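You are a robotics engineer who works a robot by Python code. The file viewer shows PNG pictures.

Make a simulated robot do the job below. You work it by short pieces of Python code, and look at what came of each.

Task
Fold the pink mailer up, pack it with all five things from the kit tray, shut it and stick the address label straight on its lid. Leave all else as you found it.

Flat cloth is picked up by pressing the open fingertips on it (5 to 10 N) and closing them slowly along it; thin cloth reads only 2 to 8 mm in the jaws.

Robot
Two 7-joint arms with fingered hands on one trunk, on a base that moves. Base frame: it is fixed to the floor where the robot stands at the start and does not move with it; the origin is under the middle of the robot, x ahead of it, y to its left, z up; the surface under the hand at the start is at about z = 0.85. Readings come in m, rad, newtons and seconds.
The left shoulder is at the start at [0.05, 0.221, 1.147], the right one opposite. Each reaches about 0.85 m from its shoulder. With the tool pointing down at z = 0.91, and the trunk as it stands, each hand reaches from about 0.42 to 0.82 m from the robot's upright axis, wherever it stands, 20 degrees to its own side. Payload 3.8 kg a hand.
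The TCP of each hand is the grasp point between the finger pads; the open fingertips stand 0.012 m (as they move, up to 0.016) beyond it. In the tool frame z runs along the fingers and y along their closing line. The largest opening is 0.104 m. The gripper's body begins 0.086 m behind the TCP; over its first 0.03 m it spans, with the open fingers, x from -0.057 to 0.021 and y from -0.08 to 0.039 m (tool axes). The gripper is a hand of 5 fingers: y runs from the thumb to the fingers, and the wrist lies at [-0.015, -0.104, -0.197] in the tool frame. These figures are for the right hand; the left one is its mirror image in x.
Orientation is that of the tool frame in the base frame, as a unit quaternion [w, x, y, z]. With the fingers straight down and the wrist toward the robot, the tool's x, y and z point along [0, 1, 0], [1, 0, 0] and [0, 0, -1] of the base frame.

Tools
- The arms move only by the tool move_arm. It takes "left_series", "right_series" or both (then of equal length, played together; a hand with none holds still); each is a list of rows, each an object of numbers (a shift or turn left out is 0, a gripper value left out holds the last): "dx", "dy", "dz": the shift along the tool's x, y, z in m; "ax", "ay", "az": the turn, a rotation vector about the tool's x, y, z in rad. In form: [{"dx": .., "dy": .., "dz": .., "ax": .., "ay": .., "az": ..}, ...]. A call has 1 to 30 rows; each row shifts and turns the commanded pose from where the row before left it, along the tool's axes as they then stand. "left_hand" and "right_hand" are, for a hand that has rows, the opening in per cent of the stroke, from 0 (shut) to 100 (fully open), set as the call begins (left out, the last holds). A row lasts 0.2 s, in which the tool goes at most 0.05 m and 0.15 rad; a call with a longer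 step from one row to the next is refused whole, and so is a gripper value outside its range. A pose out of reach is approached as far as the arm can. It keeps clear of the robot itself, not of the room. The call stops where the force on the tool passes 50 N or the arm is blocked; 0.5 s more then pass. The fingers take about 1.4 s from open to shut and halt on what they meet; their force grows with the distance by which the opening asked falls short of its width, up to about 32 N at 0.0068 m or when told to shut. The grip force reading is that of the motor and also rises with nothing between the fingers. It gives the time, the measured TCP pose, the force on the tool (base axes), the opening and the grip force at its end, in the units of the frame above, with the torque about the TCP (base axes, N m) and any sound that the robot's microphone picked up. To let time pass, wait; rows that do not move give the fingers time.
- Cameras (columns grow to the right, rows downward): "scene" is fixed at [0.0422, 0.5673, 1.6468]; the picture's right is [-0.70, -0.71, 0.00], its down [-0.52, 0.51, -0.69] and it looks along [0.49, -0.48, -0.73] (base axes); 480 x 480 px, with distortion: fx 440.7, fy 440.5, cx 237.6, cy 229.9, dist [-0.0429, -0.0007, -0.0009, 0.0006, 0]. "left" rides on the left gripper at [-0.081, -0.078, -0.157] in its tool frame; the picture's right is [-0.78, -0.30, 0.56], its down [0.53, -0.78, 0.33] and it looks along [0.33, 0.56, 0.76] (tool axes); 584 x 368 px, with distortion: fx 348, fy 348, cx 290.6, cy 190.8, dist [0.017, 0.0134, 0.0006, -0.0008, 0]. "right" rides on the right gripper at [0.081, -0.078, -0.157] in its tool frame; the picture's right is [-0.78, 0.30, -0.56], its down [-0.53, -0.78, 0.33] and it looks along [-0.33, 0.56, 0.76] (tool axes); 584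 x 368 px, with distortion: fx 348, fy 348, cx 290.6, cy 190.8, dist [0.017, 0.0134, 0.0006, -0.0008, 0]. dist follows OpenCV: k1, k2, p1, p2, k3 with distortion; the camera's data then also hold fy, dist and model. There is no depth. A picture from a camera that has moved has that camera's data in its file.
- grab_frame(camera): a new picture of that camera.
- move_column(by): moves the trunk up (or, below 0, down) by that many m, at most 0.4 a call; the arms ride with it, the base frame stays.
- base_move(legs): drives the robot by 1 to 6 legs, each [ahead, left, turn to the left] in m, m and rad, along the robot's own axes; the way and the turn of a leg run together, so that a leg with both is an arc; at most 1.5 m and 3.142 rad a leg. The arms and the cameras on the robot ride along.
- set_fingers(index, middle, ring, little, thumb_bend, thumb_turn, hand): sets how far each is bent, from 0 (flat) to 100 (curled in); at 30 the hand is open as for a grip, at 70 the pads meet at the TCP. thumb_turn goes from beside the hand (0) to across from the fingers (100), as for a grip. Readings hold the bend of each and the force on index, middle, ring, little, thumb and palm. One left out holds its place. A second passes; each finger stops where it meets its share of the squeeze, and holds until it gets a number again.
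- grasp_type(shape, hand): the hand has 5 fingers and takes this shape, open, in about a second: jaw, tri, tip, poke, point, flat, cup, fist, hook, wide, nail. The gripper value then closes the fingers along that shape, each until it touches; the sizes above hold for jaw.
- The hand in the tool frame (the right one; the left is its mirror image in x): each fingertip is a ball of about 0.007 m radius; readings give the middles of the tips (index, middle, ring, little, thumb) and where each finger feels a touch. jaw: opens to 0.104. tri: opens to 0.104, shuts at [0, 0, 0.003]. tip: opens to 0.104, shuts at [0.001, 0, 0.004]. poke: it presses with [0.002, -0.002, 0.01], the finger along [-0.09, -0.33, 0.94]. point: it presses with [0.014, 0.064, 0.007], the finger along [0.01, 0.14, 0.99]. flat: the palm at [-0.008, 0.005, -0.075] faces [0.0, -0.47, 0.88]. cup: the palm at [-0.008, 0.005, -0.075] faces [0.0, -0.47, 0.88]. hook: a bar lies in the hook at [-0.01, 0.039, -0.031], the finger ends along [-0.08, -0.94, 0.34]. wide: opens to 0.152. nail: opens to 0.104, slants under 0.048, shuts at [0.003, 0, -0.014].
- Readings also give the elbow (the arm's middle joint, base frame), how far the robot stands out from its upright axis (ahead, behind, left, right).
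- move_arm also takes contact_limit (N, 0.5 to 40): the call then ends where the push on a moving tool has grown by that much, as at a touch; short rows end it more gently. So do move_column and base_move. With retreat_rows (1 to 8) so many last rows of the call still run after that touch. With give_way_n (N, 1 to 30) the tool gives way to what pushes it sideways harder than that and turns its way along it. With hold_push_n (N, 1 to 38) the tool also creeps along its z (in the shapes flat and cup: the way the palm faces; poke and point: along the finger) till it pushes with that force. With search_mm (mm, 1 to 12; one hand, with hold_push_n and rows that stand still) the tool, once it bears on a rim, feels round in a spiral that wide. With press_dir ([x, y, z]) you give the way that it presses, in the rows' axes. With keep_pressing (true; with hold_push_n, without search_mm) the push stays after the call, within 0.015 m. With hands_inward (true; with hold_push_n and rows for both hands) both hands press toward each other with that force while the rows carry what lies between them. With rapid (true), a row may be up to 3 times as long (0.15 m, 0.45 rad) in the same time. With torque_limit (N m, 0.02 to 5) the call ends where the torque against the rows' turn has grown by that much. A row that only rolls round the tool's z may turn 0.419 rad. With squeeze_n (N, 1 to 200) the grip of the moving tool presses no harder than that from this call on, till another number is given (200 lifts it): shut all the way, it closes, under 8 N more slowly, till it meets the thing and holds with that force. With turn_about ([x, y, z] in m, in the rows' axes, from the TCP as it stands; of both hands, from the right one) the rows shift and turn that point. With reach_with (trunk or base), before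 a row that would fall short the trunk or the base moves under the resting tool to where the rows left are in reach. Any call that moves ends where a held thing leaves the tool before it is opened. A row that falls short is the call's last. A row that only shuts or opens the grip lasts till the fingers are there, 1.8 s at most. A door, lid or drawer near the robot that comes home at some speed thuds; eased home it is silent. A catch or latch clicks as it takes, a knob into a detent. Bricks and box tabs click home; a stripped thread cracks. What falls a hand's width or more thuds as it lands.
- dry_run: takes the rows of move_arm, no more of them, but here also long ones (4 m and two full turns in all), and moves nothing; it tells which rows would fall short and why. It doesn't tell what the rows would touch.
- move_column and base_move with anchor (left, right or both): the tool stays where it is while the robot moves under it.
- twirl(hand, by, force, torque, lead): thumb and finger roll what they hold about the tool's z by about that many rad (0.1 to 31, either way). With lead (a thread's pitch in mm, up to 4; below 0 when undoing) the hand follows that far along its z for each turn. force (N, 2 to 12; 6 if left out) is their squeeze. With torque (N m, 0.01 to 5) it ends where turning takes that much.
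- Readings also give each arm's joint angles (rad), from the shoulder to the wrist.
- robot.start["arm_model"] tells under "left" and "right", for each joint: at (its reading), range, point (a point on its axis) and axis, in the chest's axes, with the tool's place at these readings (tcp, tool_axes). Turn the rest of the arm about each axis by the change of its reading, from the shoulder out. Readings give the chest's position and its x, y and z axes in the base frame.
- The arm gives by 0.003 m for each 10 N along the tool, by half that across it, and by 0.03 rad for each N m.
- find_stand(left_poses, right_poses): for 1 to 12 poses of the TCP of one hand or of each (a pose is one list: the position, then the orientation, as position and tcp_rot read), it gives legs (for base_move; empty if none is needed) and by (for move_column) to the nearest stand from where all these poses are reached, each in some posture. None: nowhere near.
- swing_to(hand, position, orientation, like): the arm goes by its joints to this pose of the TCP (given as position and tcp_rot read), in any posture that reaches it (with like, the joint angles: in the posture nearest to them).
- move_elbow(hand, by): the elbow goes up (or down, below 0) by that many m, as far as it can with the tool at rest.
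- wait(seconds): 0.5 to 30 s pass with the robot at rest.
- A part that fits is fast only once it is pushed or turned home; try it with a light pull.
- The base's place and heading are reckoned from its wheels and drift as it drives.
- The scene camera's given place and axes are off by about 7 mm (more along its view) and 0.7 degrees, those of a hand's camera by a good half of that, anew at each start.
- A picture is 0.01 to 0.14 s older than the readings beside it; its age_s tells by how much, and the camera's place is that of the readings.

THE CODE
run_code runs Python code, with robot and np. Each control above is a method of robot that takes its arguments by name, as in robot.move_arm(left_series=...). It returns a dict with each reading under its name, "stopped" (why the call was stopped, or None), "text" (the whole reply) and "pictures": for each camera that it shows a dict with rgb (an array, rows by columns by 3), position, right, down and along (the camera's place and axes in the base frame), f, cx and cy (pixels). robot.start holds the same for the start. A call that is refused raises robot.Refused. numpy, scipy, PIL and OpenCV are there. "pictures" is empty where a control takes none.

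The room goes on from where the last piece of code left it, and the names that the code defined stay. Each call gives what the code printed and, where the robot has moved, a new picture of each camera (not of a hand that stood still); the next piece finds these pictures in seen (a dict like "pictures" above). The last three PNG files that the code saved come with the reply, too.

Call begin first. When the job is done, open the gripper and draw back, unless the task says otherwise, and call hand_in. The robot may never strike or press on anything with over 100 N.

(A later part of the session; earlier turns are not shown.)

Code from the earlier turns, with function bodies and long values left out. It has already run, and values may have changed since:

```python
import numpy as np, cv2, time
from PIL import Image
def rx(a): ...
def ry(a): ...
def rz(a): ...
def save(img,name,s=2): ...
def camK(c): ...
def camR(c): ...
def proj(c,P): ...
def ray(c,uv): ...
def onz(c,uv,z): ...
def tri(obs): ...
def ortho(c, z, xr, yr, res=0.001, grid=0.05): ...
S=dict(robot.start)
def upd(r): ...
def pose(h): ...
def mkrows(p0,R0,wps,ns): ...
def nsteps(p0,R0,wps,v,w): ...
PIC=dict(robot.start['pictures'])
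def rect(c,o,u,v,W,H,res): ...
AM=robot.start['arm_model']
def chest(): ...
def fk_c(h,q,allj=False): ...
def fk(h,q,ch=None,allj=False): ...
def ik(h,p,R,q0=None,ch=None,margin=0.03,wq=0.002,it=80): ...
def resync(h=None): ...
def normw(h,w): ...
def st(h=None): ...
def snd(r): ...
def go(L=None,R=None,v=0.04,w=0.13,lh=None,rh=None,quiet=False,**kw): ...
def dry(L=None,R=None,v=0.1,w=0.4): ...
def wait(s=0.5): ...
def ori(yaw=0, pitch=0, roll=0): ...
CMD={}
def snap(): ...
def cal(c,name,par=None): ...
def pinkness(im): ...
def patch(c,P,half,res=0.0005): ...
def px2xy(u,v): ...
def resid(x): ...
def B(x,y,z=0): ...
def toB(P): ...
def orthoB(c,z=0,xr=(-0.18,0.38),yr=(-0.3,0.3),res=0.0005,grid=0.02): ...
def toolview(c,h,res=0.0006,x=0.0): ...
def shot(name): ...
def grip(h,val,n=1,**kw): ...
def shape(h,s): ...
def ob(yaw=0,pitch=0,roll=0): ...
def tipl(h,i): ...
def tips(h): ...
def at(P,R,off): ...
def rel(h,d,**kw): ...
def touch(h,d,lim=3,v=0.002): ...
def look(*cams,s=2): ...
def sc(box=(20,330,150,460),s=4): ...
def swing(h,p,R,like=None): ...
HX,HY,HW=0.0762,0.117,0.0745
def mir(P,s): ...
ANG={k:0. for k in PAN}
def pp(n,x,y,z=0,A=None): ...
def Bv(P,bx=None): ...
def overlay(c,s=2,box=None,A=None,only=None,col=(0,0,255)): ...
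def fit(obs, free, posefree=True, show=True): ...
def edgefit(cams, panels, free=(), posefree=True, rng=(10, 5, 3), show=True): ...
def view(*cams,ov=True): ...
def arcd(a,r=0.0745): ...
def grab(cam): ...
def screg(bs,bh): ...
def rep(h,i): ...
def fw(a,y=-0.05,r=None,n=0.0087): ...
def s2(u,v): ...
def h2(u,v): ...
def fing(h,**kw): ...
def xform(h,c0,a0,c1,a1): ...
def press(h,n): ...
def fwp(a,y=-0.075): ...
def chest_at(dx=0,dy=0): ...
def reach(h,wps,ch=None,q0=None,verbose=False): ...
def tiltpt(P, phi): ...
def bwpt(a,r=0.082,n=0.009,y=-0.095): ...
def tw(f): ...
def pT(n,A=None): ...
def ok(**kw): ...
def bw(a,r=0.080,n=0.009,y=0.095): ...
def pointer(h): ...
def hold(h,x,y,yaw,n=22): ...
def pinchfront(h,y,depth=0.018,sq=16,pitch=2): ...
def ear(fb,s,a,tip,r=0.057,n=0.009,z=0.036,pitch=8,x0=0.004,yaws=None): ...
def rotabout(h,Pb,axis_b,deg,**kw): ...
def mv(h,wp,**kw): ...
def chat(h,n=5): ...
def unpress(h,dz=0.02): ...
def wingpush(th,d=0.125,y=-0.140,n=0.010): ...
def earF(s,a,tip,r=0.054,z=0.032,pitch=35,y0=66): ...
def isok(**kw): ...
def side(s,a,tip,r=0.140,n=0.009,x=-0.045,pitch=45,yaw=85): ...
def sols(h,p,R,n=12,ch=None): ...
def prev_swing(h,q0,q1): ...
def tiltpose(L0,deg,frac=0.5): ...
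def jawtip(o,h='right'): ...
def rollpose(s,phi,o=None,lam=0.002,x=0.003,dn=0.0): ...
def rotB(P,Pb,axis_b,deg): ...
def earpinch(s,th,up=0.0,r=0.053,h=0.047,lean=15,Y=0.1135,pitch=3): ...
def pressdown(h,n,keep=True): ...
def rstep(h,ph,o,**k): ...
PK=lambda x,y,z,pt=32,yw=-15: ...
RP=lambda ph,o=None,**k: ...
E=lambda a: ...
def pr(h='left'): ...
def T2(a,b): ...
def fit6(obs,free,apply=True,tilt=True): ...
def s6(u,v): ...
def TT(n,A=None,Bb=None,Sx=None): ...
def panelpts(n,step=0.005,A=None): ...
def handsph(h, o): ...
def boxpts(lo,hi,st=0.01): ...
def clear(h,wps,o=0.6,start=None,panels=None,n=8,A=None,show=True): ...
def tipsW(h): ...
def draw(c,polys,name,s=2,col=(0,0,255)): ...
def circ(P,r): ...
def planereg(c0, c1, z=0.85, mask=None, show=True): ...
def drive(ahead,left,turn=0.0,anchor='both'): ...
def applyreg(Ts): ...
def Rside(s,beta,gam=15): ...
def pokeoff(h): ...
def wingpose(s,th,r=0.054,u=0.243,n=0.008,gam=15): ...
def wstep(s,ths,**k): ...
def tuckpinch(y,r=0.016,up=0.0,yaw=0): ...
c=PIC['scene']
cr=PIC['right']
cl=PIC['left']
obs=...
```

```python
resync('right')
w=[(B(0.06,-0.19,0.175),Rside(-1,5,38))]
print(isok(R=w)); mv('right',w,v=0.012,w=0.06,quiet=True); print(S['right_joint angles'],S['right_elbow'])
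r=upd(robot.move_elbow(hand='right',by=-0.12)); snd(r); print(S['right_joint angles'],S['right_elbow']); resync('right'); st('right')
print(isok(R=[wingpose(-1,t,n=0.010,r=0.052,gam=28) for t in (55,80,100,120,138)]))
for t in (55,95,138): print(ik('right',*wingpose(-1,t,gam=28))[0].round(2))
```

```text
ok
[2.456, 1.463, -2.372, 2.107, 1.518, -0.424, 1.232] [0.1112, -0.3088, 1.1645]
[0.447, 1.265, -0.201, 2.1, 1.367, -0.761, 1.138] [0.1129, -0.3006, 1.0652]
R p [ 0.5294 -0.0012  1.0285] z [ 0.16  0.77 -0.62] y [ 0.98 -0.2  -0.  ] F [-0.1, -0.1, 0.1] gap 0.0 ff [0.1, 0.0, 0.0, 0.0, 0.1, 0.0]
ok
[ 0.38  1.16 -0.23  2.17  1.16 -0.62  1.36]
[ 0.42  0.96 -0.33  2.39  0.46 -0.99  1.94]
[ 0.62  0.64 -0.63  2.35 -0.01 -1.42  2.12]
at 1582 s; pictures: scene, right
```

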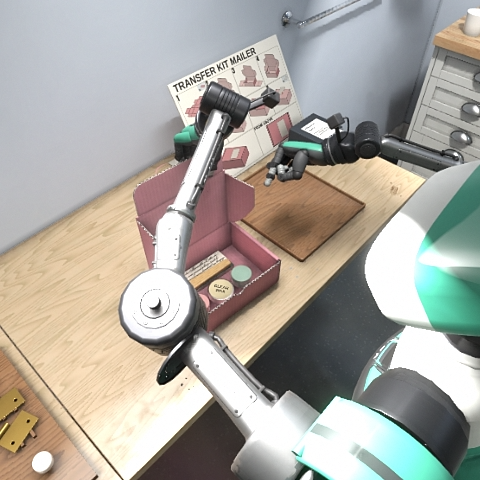

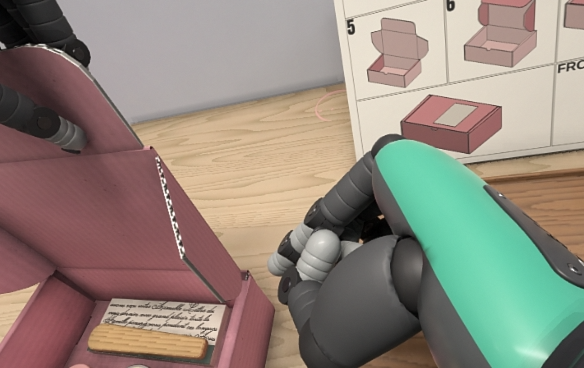

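```python
wait(0.5); st(); resync(); ANG['wR']=68; view('scene','right','left')
```

```text
L p [0.5864 0.1192 1.0954] z [-0.03  0.01 -1.  ] y [ 0.98 -0.22 -0.04] F [1.1, 0.5, 4.9] gap 0.0001 ff [14.7, 6.3, 2.6, 0.0, 23.2, 0.0]
R p [ 0.5291 -0.001   1.0284] z [ 0.16  0.77 -0.62] y [ 0.98 -0.2  -0.  ] F [-0.5, 0.9, -0.4] gap 0.0 ff [0.0, 0.0, 0.0, 0.1, 0.1, 0.0]
at 1582 s; pictures: scene, scene.png, right.png, left.png
```

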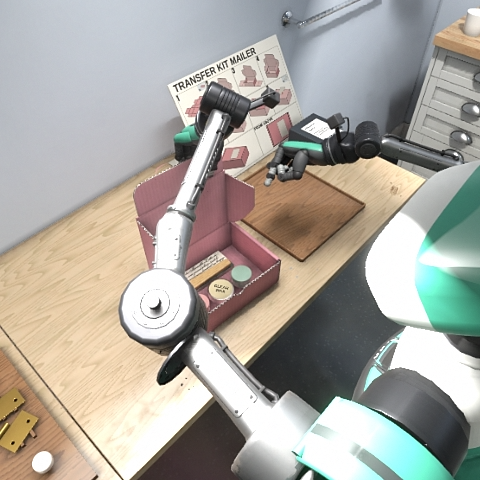

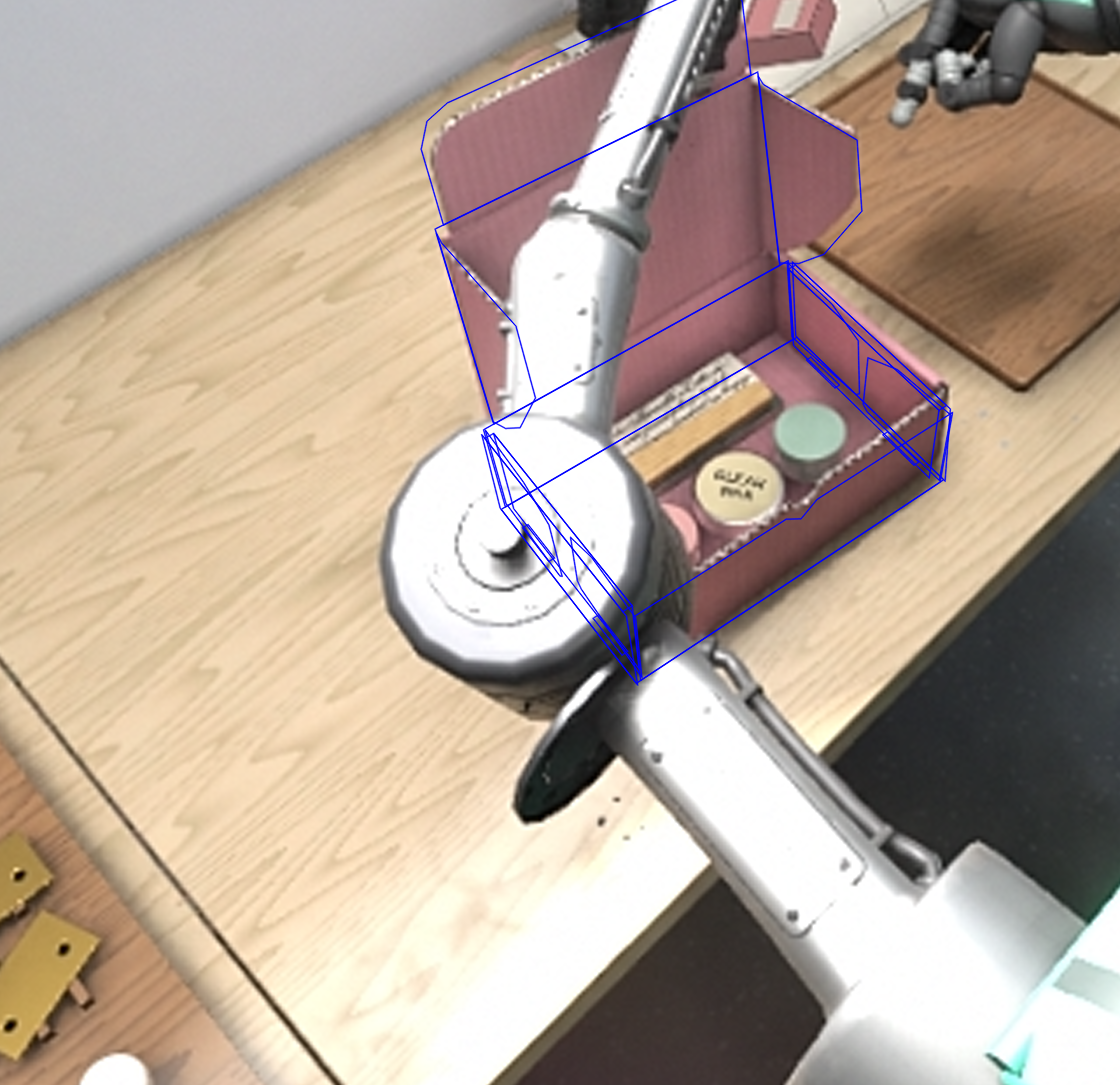

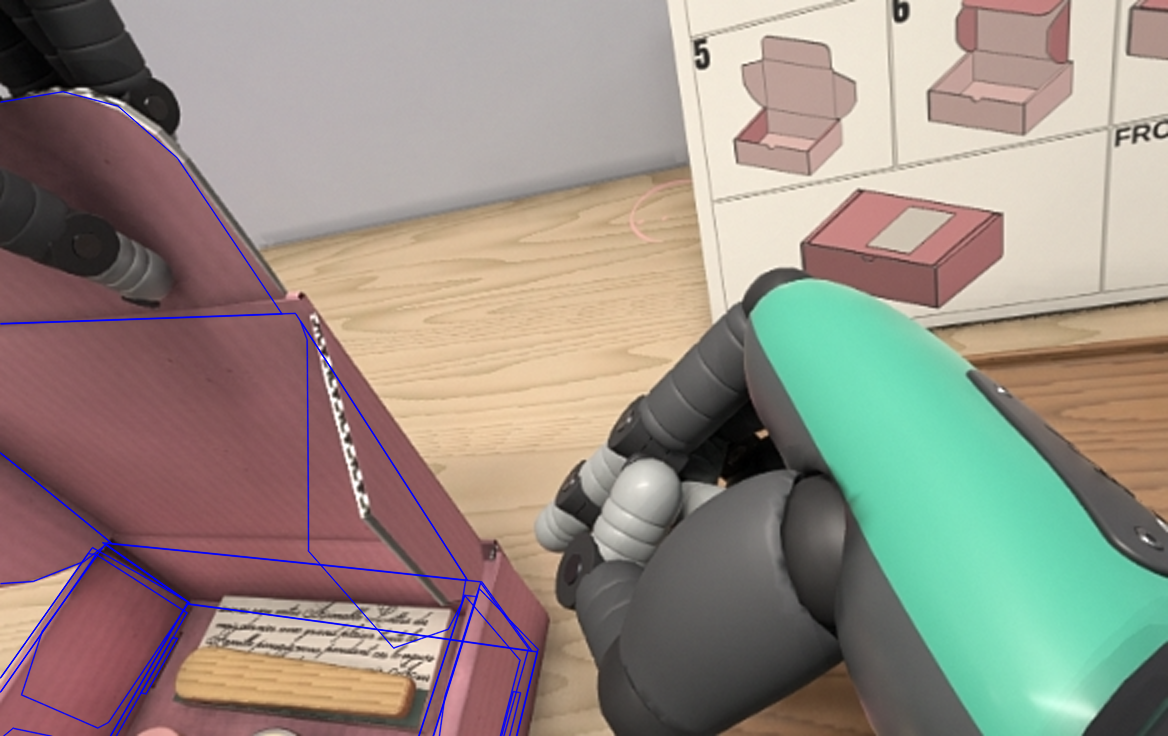

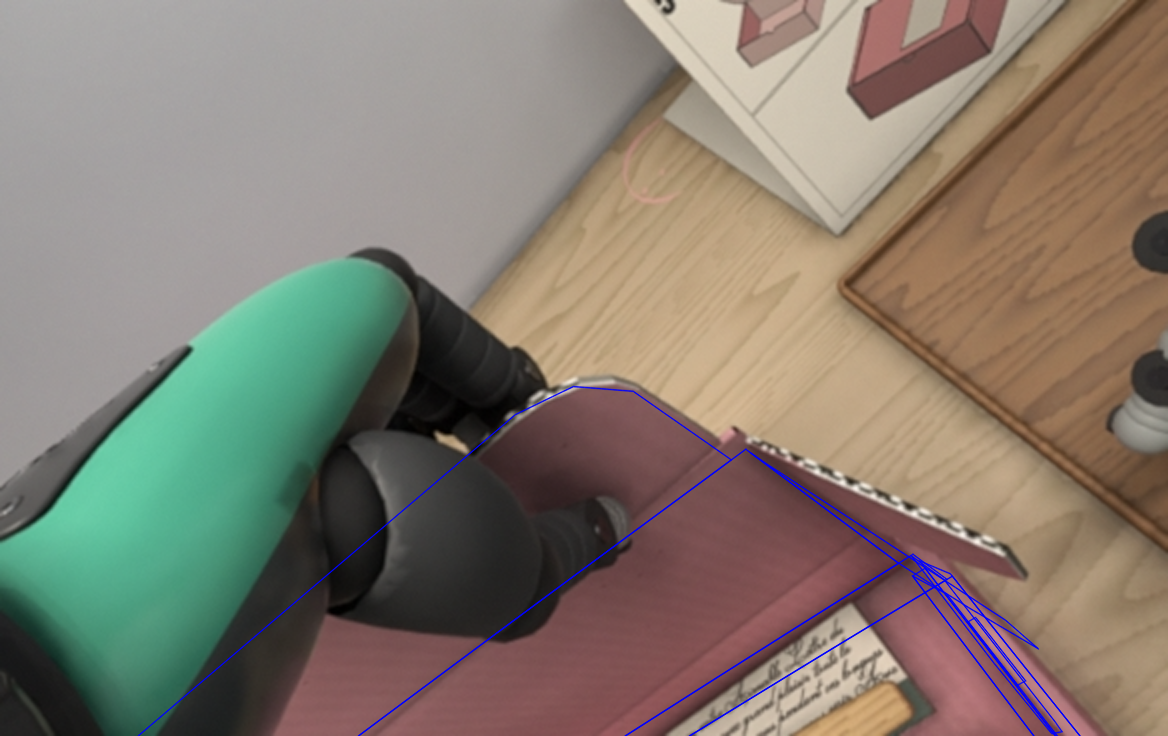

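```python
rel('left',[0,0,0.0015],v=0.002,quiet=True); wait(0.6); st('left'); print(S['left_mean force'])
view('scene','right','left',ov=False)
```

```text
L p [0.5853 0.1183 1.0979] z [-0.03  0.01 -1.  ] y [ 0.97 -0.22 -0.04] F [-0.6, 0.2, -1.8] gap 0.0001 ff [14.0, 5.9, 2.6, 0.0, 22.4, 0.0]
[-0.13, 0.43, -1.31]
at 1584 s; pictures: scene, scene.png, right.png, left.png
```

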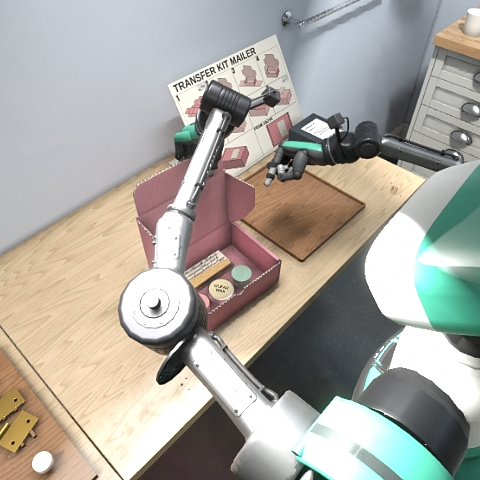

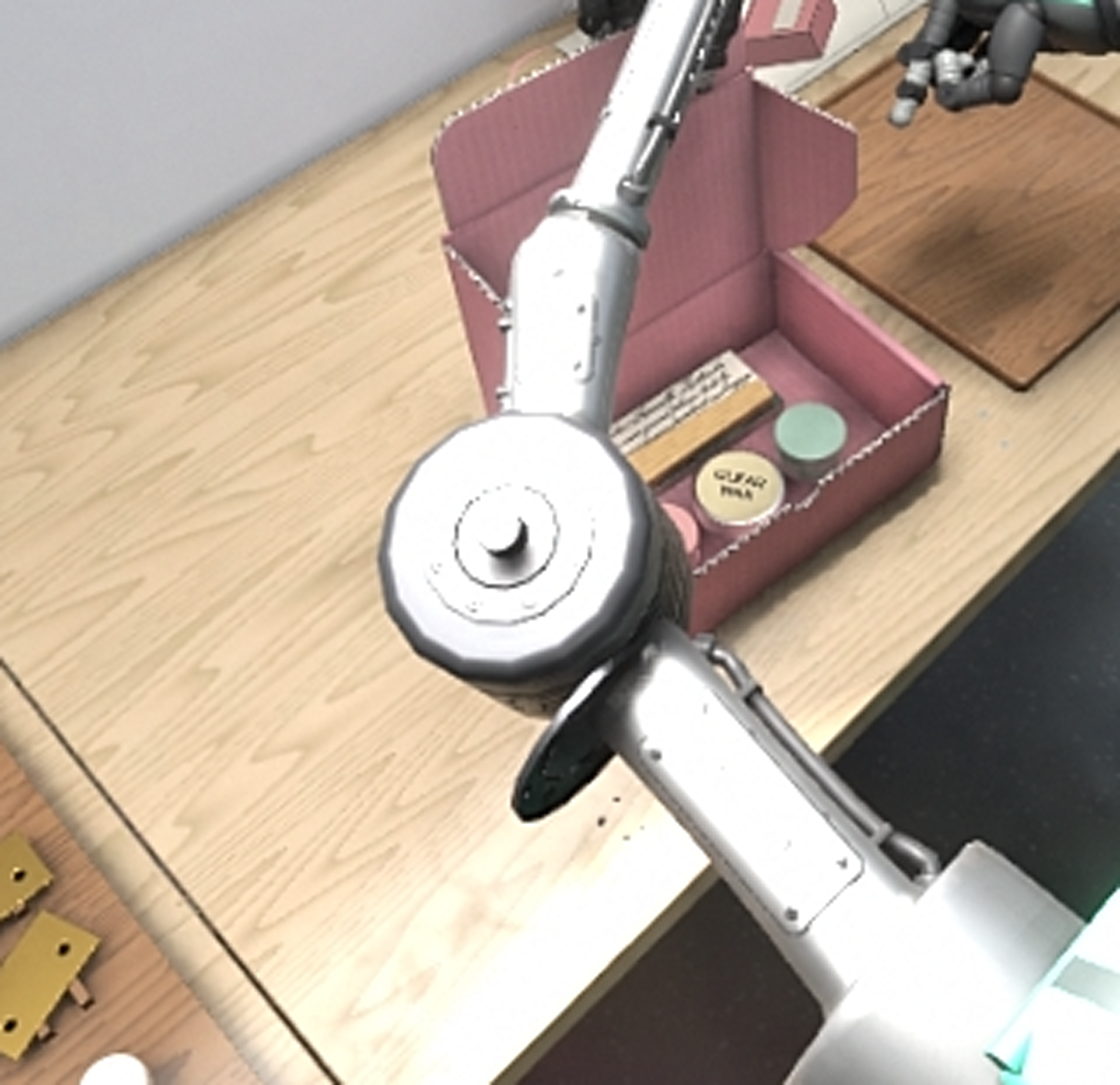

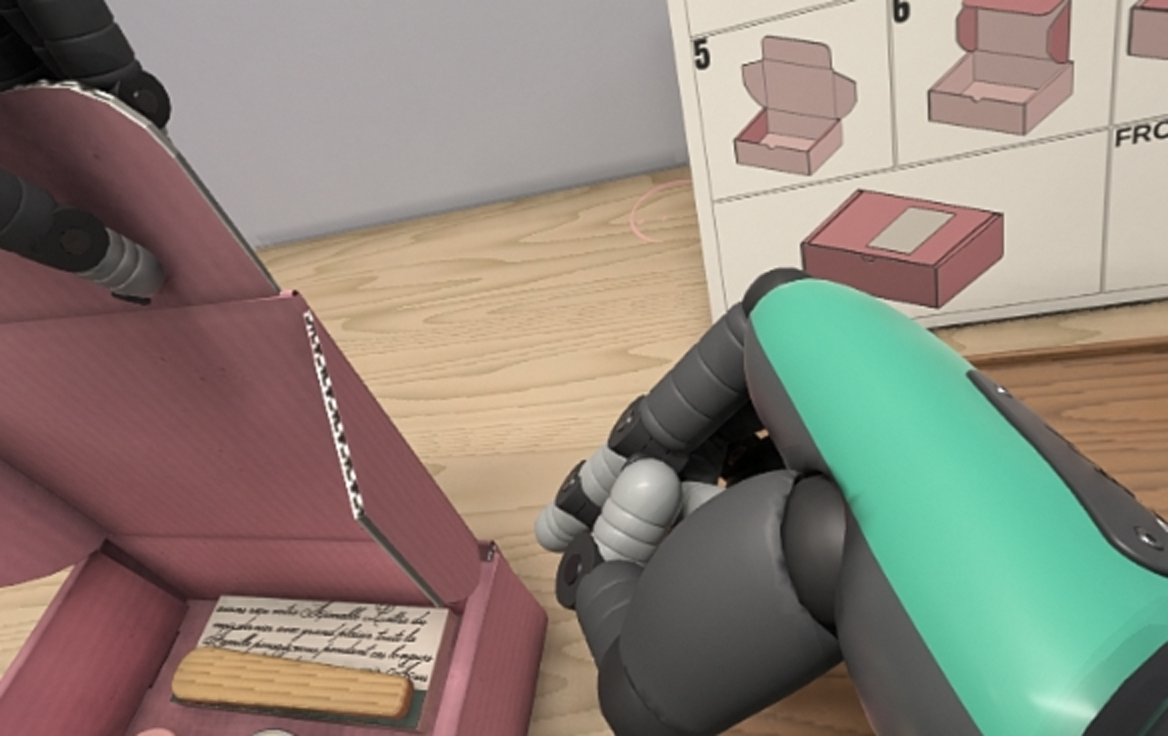

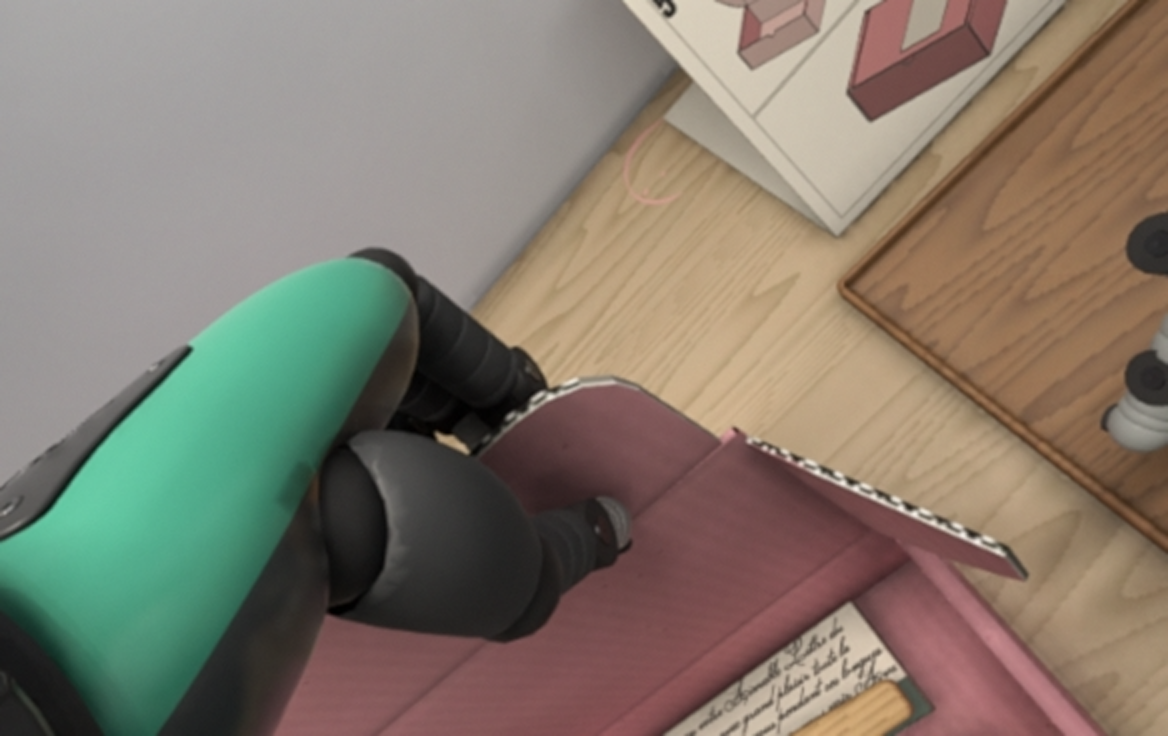

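```python
c=PIC['scene']; cr=PIC['right']; cl=PIC['left']
obs=[(c,'front',-.151,-.114,*s2(946,389)),(c,'base',-HX,-HY,*s2(939,459)),(c,'lid',.3,.107,*s2(444,238)),(c,'wR',.27,-.172,*s2(854,127)),(c,'wR',.217,-.172,*s2(858,197)),(c,'lid',.3,-.107,*s2(750,67)),(c,'base',0.075,-0.110,*s2(777,329)),
(cr,'wR',.27,-.172,*h2(357,518)),(cr,'lid',.3,-.107,*h2(293,293)),(cr,'base',0.075,0.110,*h2(187,602)),(cr,'lid',.15,.107,*h2(107,540)),(cr,'sR',.0775,-HY,*h2(546,617)),
(cl,'wR',.27,-.172,*h2(1003,551)),(cl,'lid',.3,-.107,*h2(735,433)),(cl,'wR',.217,-.172,*h2(1024,579)),(cl,'tuck',.364,-.095,*h2(612,384))]
fit(obs,['back','lid','wR','tuck'])
view('scene','right','left')
```

```text
BX {'c': array([0.499 , 0.1857]), 'a': np.float64(-2.5185042920173464), 'z': np.float64(0.8538735172763556)} {'back': np.float64(85.6), 'lid': np.float64(1.0), 'wR': np.float64(64.7), 'tuck': np.float64(5.6)} res [ 2.   2.2  0.9  0.3  0.9  1.1  0.6  3.   6.8  5.9  4.6  1.6  2.3  3.2  2.7 12.8]
at 1584 s; pictures: scene.png, right.png, left.png
```

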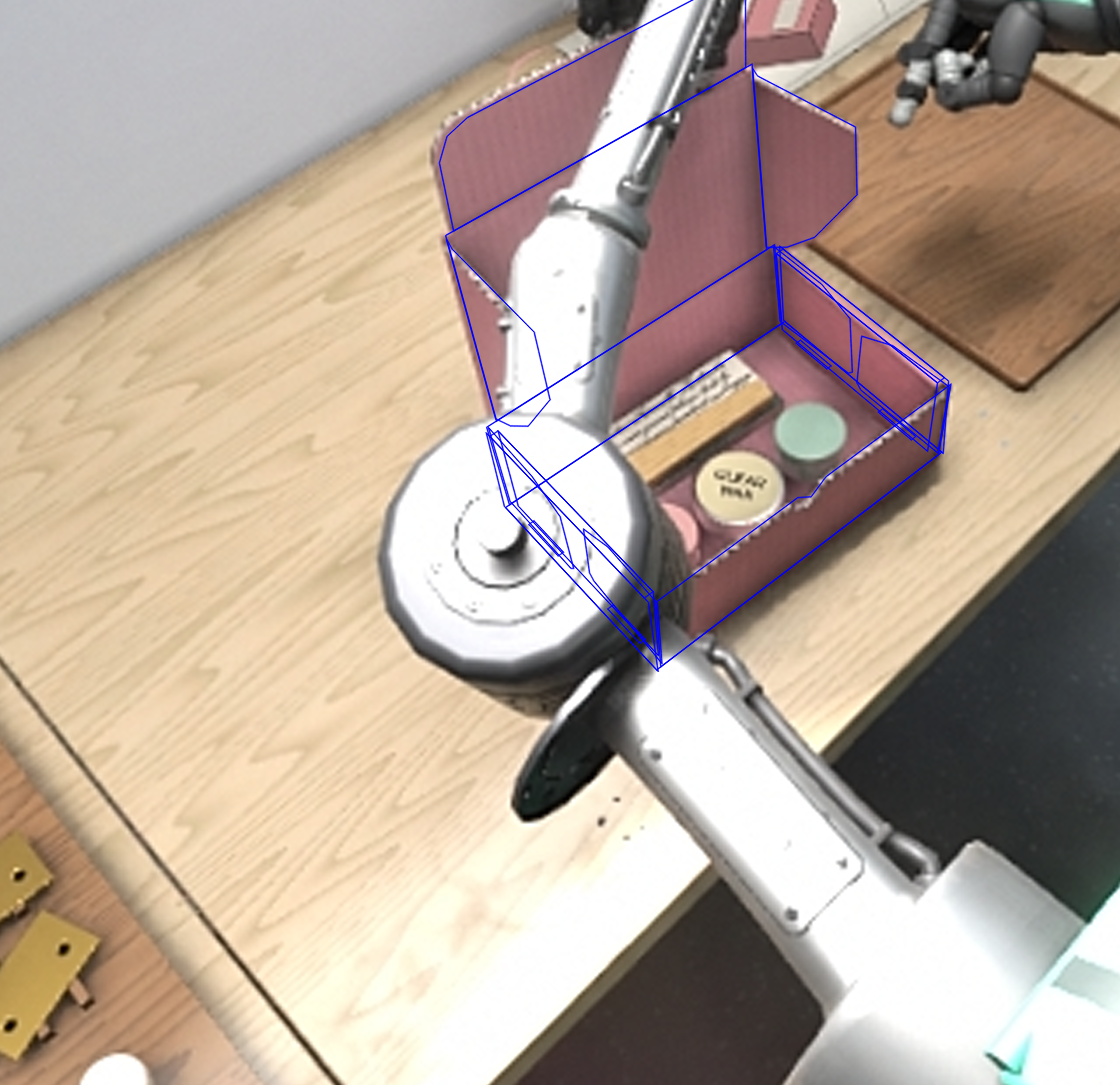

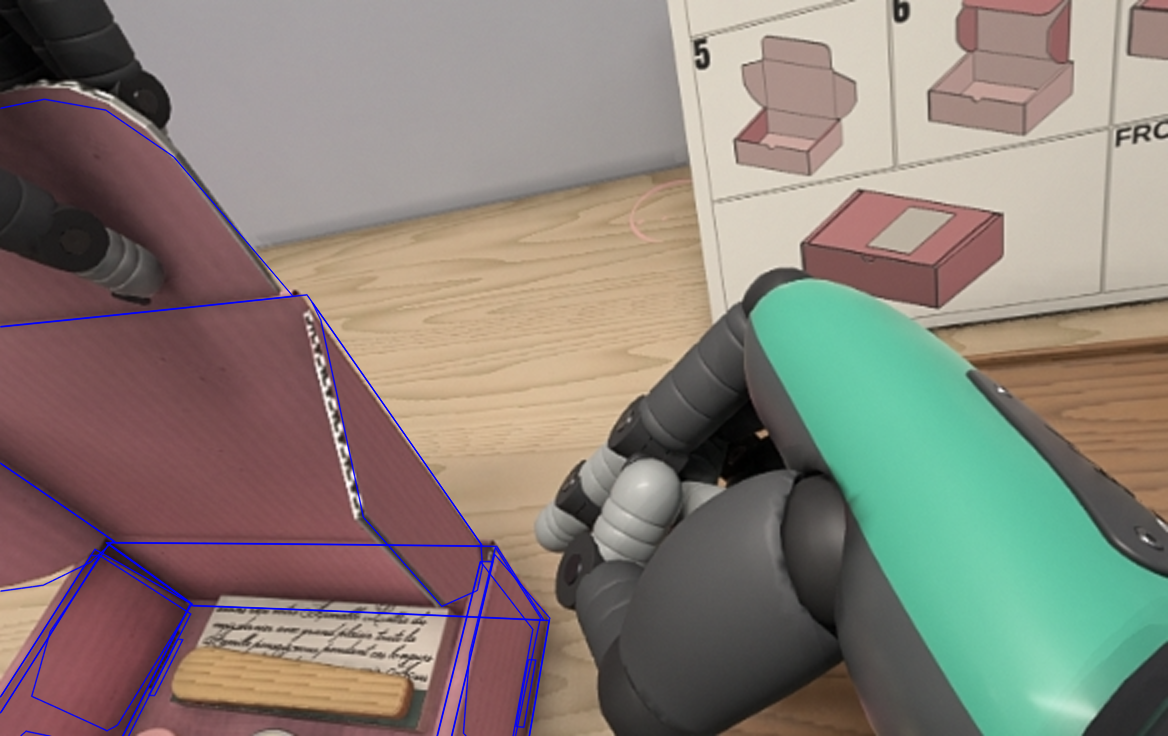

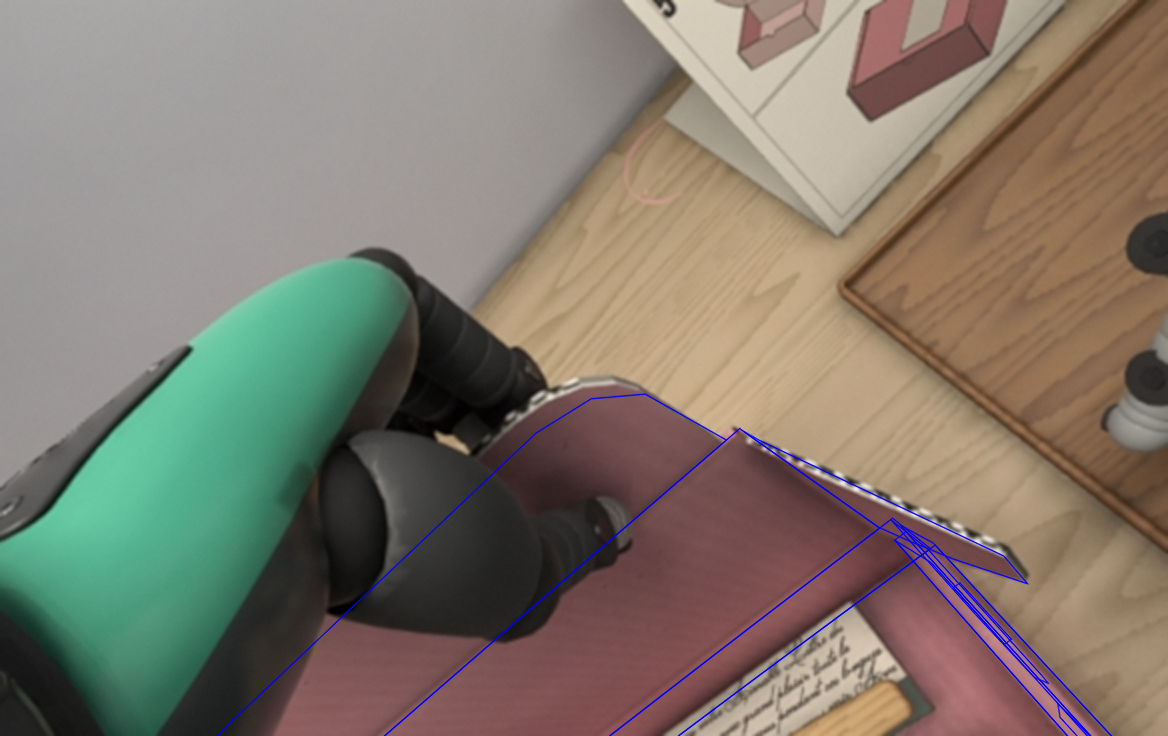

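```python
ANG['tuck']=0; fit(obs[:-1],['back','lid','wR'])
resync()
mv('right',[wingpose(-1,45,n=0.012,r=0.052,gam=28)],v=0.01,w=0.06,quiet=True)
wstep(-1,[62,80,95,110,124],n=0.010,r=0.052,gam=28); print(S['right_joint angles'])
ANG['wR']=124
view('right','left')
```

```text
BX {'c': array([0.4996, 0.1891]), 'a': np.float64(-2.7476830674683748), 'z': np.float64(0.8538735172763556)} {'back': np.float64(86.3), 'lid': np.float64(0.1), 'wR': np.float64(61.7)} res [0.6 1.3 1.1 0.2 1.1 0.4 0.7 3.2 2.8 4.  2.4 1.2 2.1 2.4 1.8]
62 [  41.6 -141.2  168.7] F [ 0.1 -0.3  0.1] [0.1, 0.0, 0.0, 0.1, 0.0, 0.1] | A [ 0.3  0.1 -1.4] [14.0, 6.3, 2.5, 0.0, 22.4, 0.1]
80 [  39.1 -126.1  168. ] F [-0.3 -0.2  0.2] [0.5, 0.1, 0.1, 0.1, 0.2, 0.1] | A [ 0.7  0.6 -1.1] [14.0, 6.3, 2.5, 0.0, 22.3, 0.0]
95 [  35.4 -114.5  169.2] F [ 0.6 -1.6  0.2] [1.5, 0.0, 0.0, 0.1, 0.0, 0.0] | A [-0.4  1.  -1.6] [13.8, 6.1, 2.4, 0.0, 22.6, 0.1]
110 [ 31.7 -98.4 167.7] F [-0.3 -1.7 -0.3] [1.8, 0.0, 0.0, 0.0, 0.1, 0.0] | A [ 0.6  1.5 -1.3] [14.1, 6.5, 2.6, 0.0, 22.2, 0.0]
124 [ 37.5 -88.1 166.9] F [-0.1 -2.5  0.2] [2.2, 0.1, 0.0, 0.1, 0.0, 0.0] | A [ 0.8  2.1 -2. ] [14.0, 6.5, 2.6, 0.0, 22.2, 0.0]
[0.482, 0.723, -0.429, 2.368, 0.215, -1.211, 1.957]
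at 1593 s; pictures: scene, right, right.png, left.png
```

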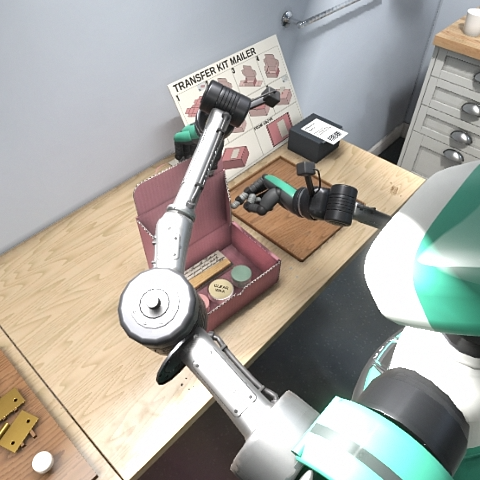

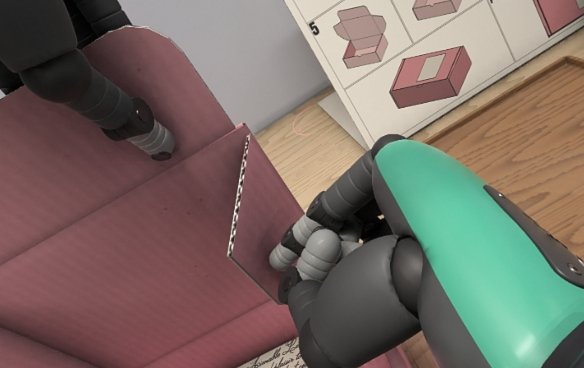

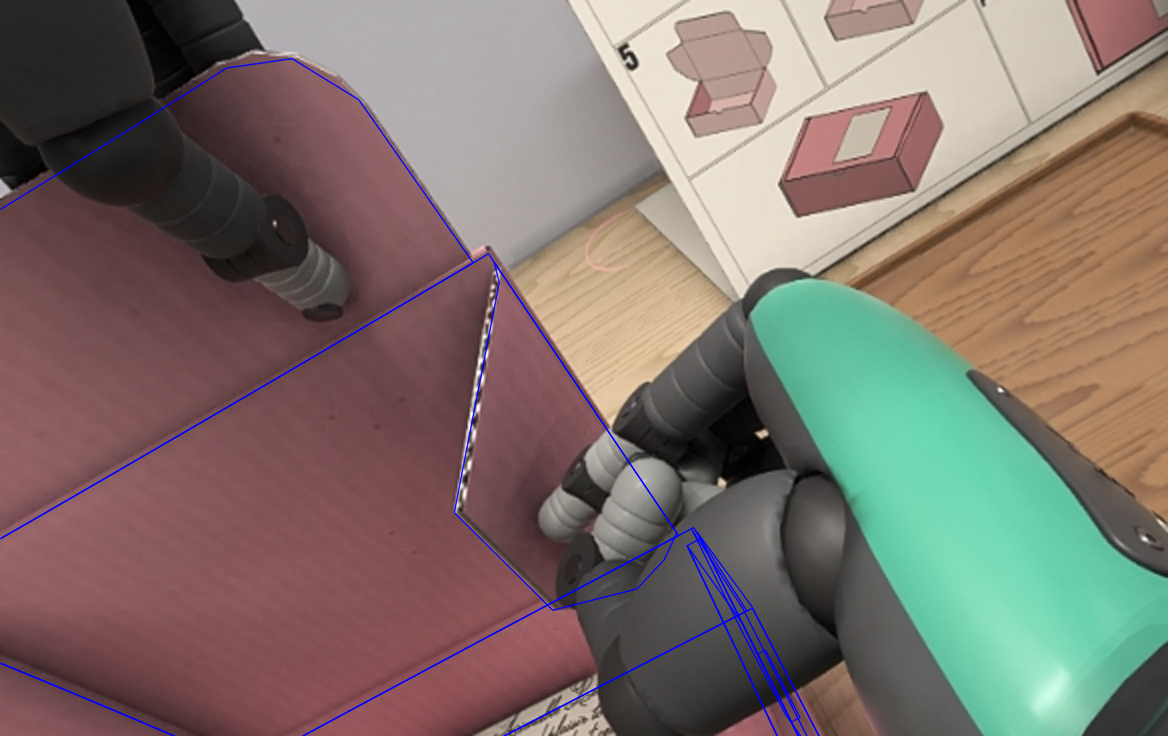

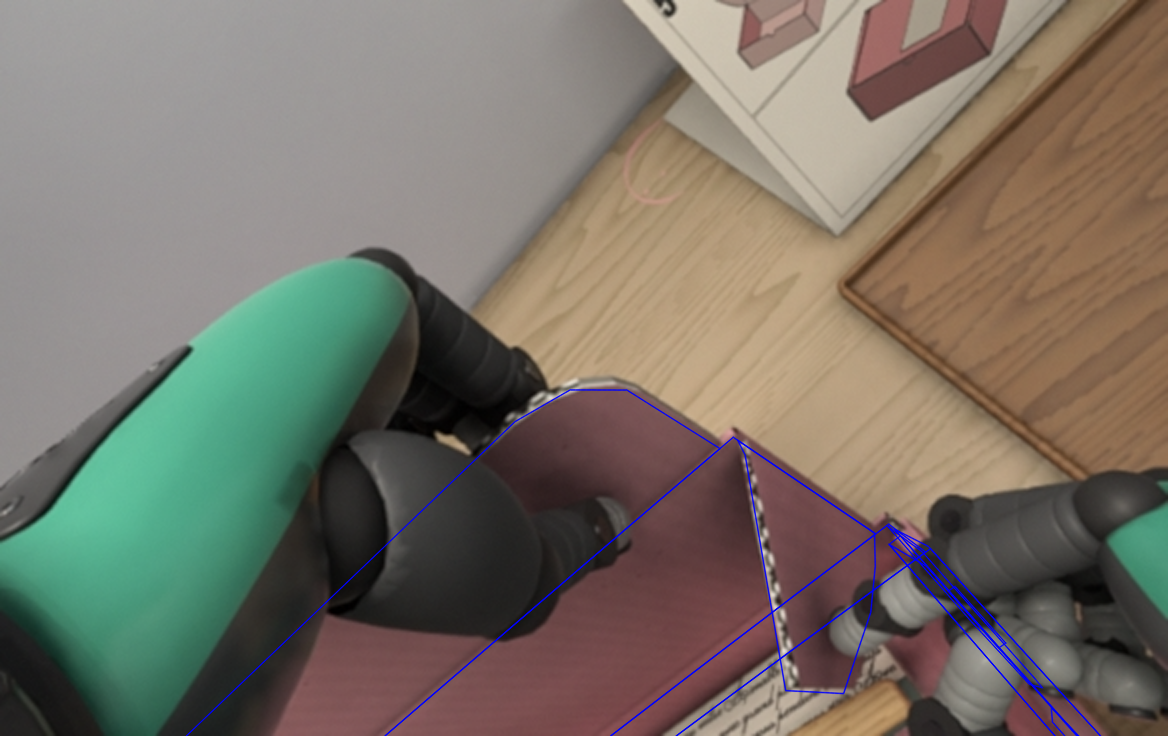

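```python
wstep(-1,[138],n=0.010,r=0.052,gam=28)
mv('right',[wingpose(-1,t,n=0.010,r=0.052,gam=28) for t in (125,110,95,80,70)],v=0.008,w=0.06,quiet=True); wait(1.0)
ANG['wR']=93; print(S['right_joint angles'])
view('right','left','scene')
```

```text
138 [ 42.3 -76.4 169.5] F [-1.1 -2.2 -0.7] [2.1, 0.0, 0.0, 0.0, 0.0, 0.1] | A [ 1.4  2.3 -1.1] [14.1, 6.6, 2.6, 0.0, 22.3, 0.0]
[0.407, 1.108, -0.257, 2.176, 1.033, -0.665, 1.452]
at 1597 s; pictures: scene, right, right.png, left.png, scene.png
```

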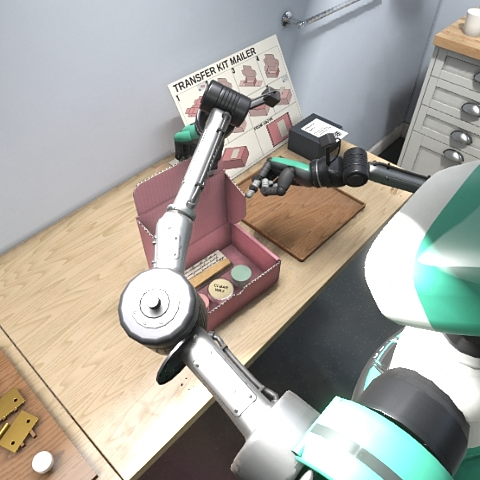

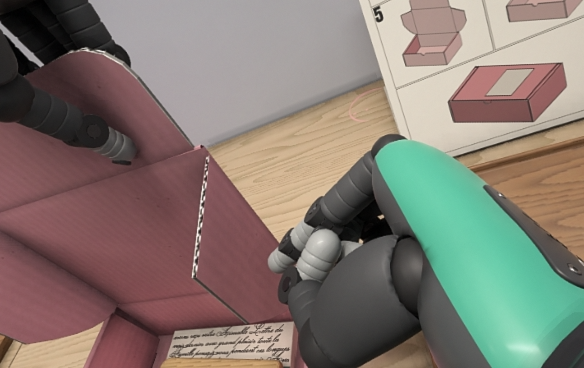

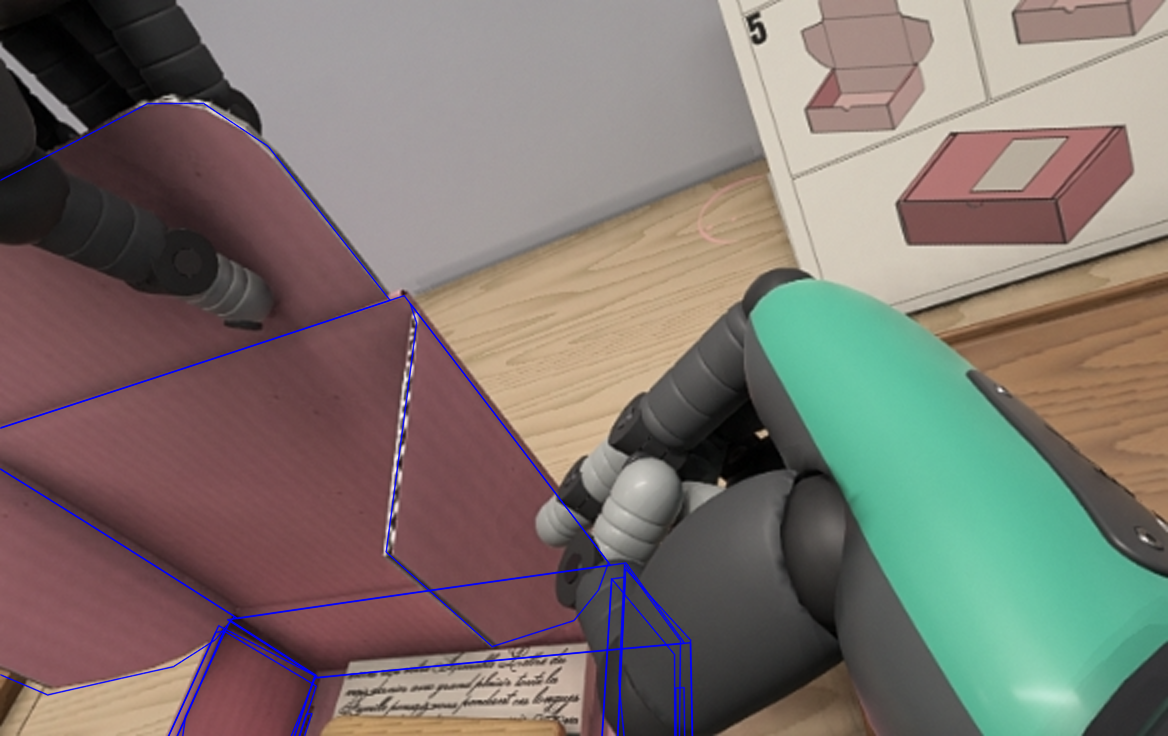

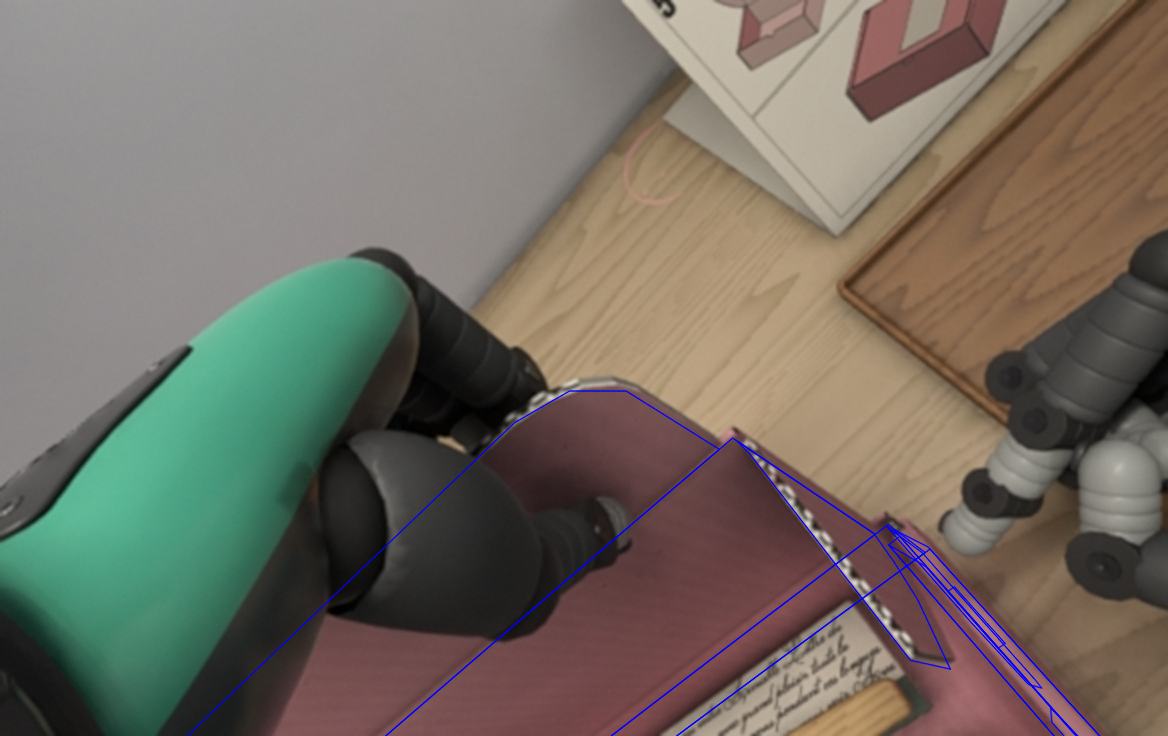

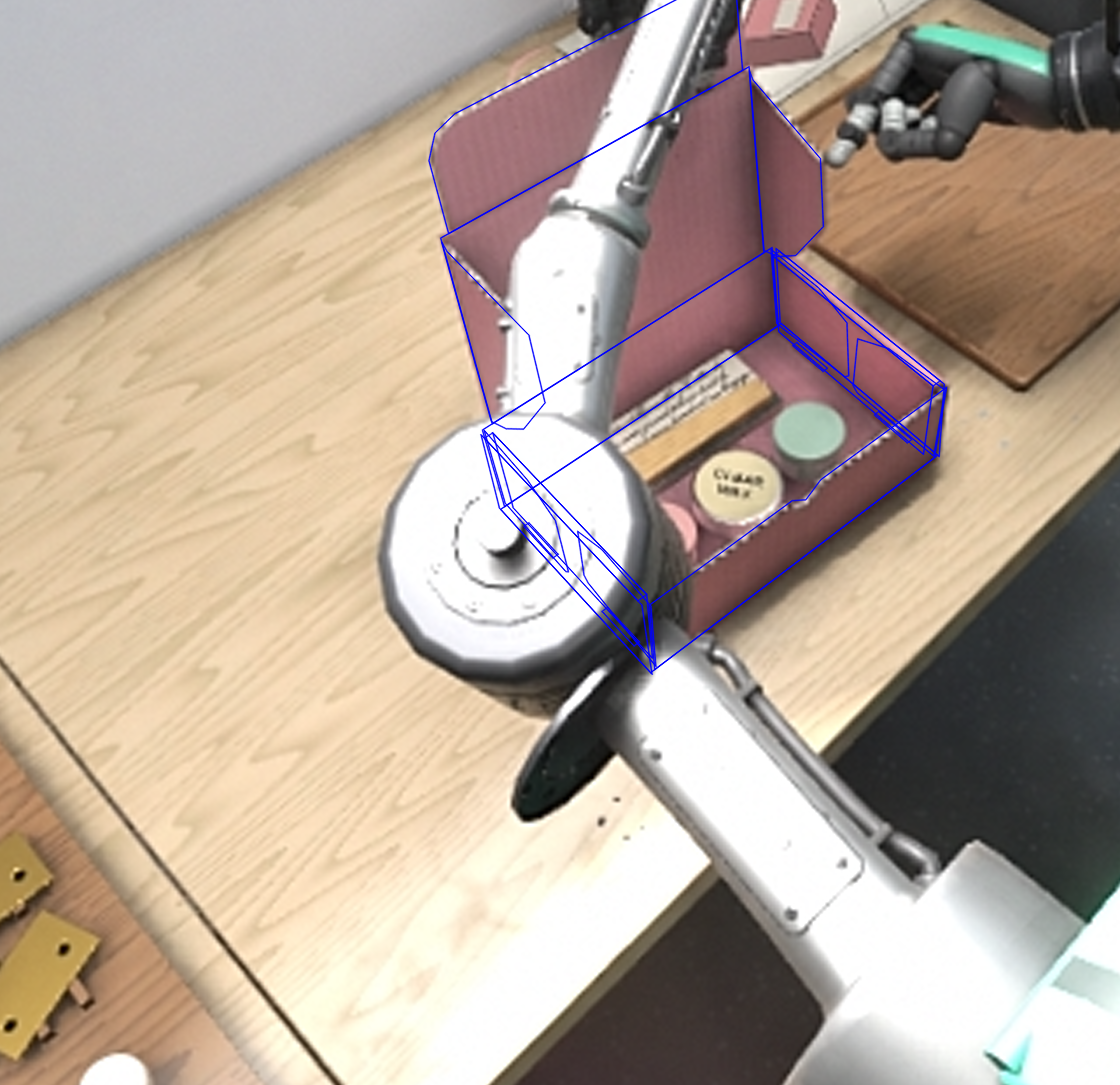

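```python
grip('left',12,3); grip('left',45,4,squeeze_n=200); wait(0.5); resync()
p,R=CMD['left']; go(L=(p+np.array([0.006,0,0.088]),R),v=0.015,quiet=True); shape('left','poke')
def suppose(d=0.02,n=0.0075,y=0.0,beta=60,gam=-6):
    return at(B(*pp('lid',0.300-d,y,n)),Rside(-1,beta,gam),pokeoff('right'))
def tuckpush(th,r=0.056,n=0.010,y=0.0,pitch=0,yaw=0):
    A=dict(ANG); A['tuck']=th
    return at(B(*pp('tuck',0.300+r,y,-n,A)),ob(yaw,pitch),pokeoff('left'))
wS=[(B(-0.01,-0.16,0.18),Rside(-1,20,20)),(B(-0.015,-0.06,0.19),Rside(-1,50,5)),suppose(n=0.06),suppose(n=0.02)]
print(isok(R=wS+[suppose()]))
q=np.array(S['right_joint angles'])
for p_,R_ in wS+[suppose()]: q=ik('right',p_,R_,q0=q)[0]; print(q.round(2),fk('right',q,allj=True)[2][3][0])
print(isok(L=[tuckpush(-15,r=0.095),tuckpush(-12),tuckpush(30),tuckpush(60),tuckpush(92)]))
```

```text
fall short: row 2, 3, 4 (row 2: joint 4 at its end (1 is at the shoulder); short by 0.023 m and 0.14 rad; another
[-0.21  1.17  0.27  2.42  0.8  -0.53  1.8 ] [ 0.0508 -0.2976  1.0301]
[ 0.11  0.28 -0.55  2.48 -0.67 -1.06  2.19] [ 0.0679 -0.0907  0.8543]
[ 0.23 -0.02 -0.69  2.14 -1.17 -1.01  2.49] [ 0.0987 -0.0006  0.8512]
[ 0.32 -0.04 -0.63  2.02 -1.12 -0.96  2.51] [0.1252 0.0054 0.8572]
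[ 0.35 -0.05 -0.61  1.98 -1.11 -0.95  2.52] [0.1335 0.0069 0.8596]
ok
at 1606 s; pictures: scene, left
```

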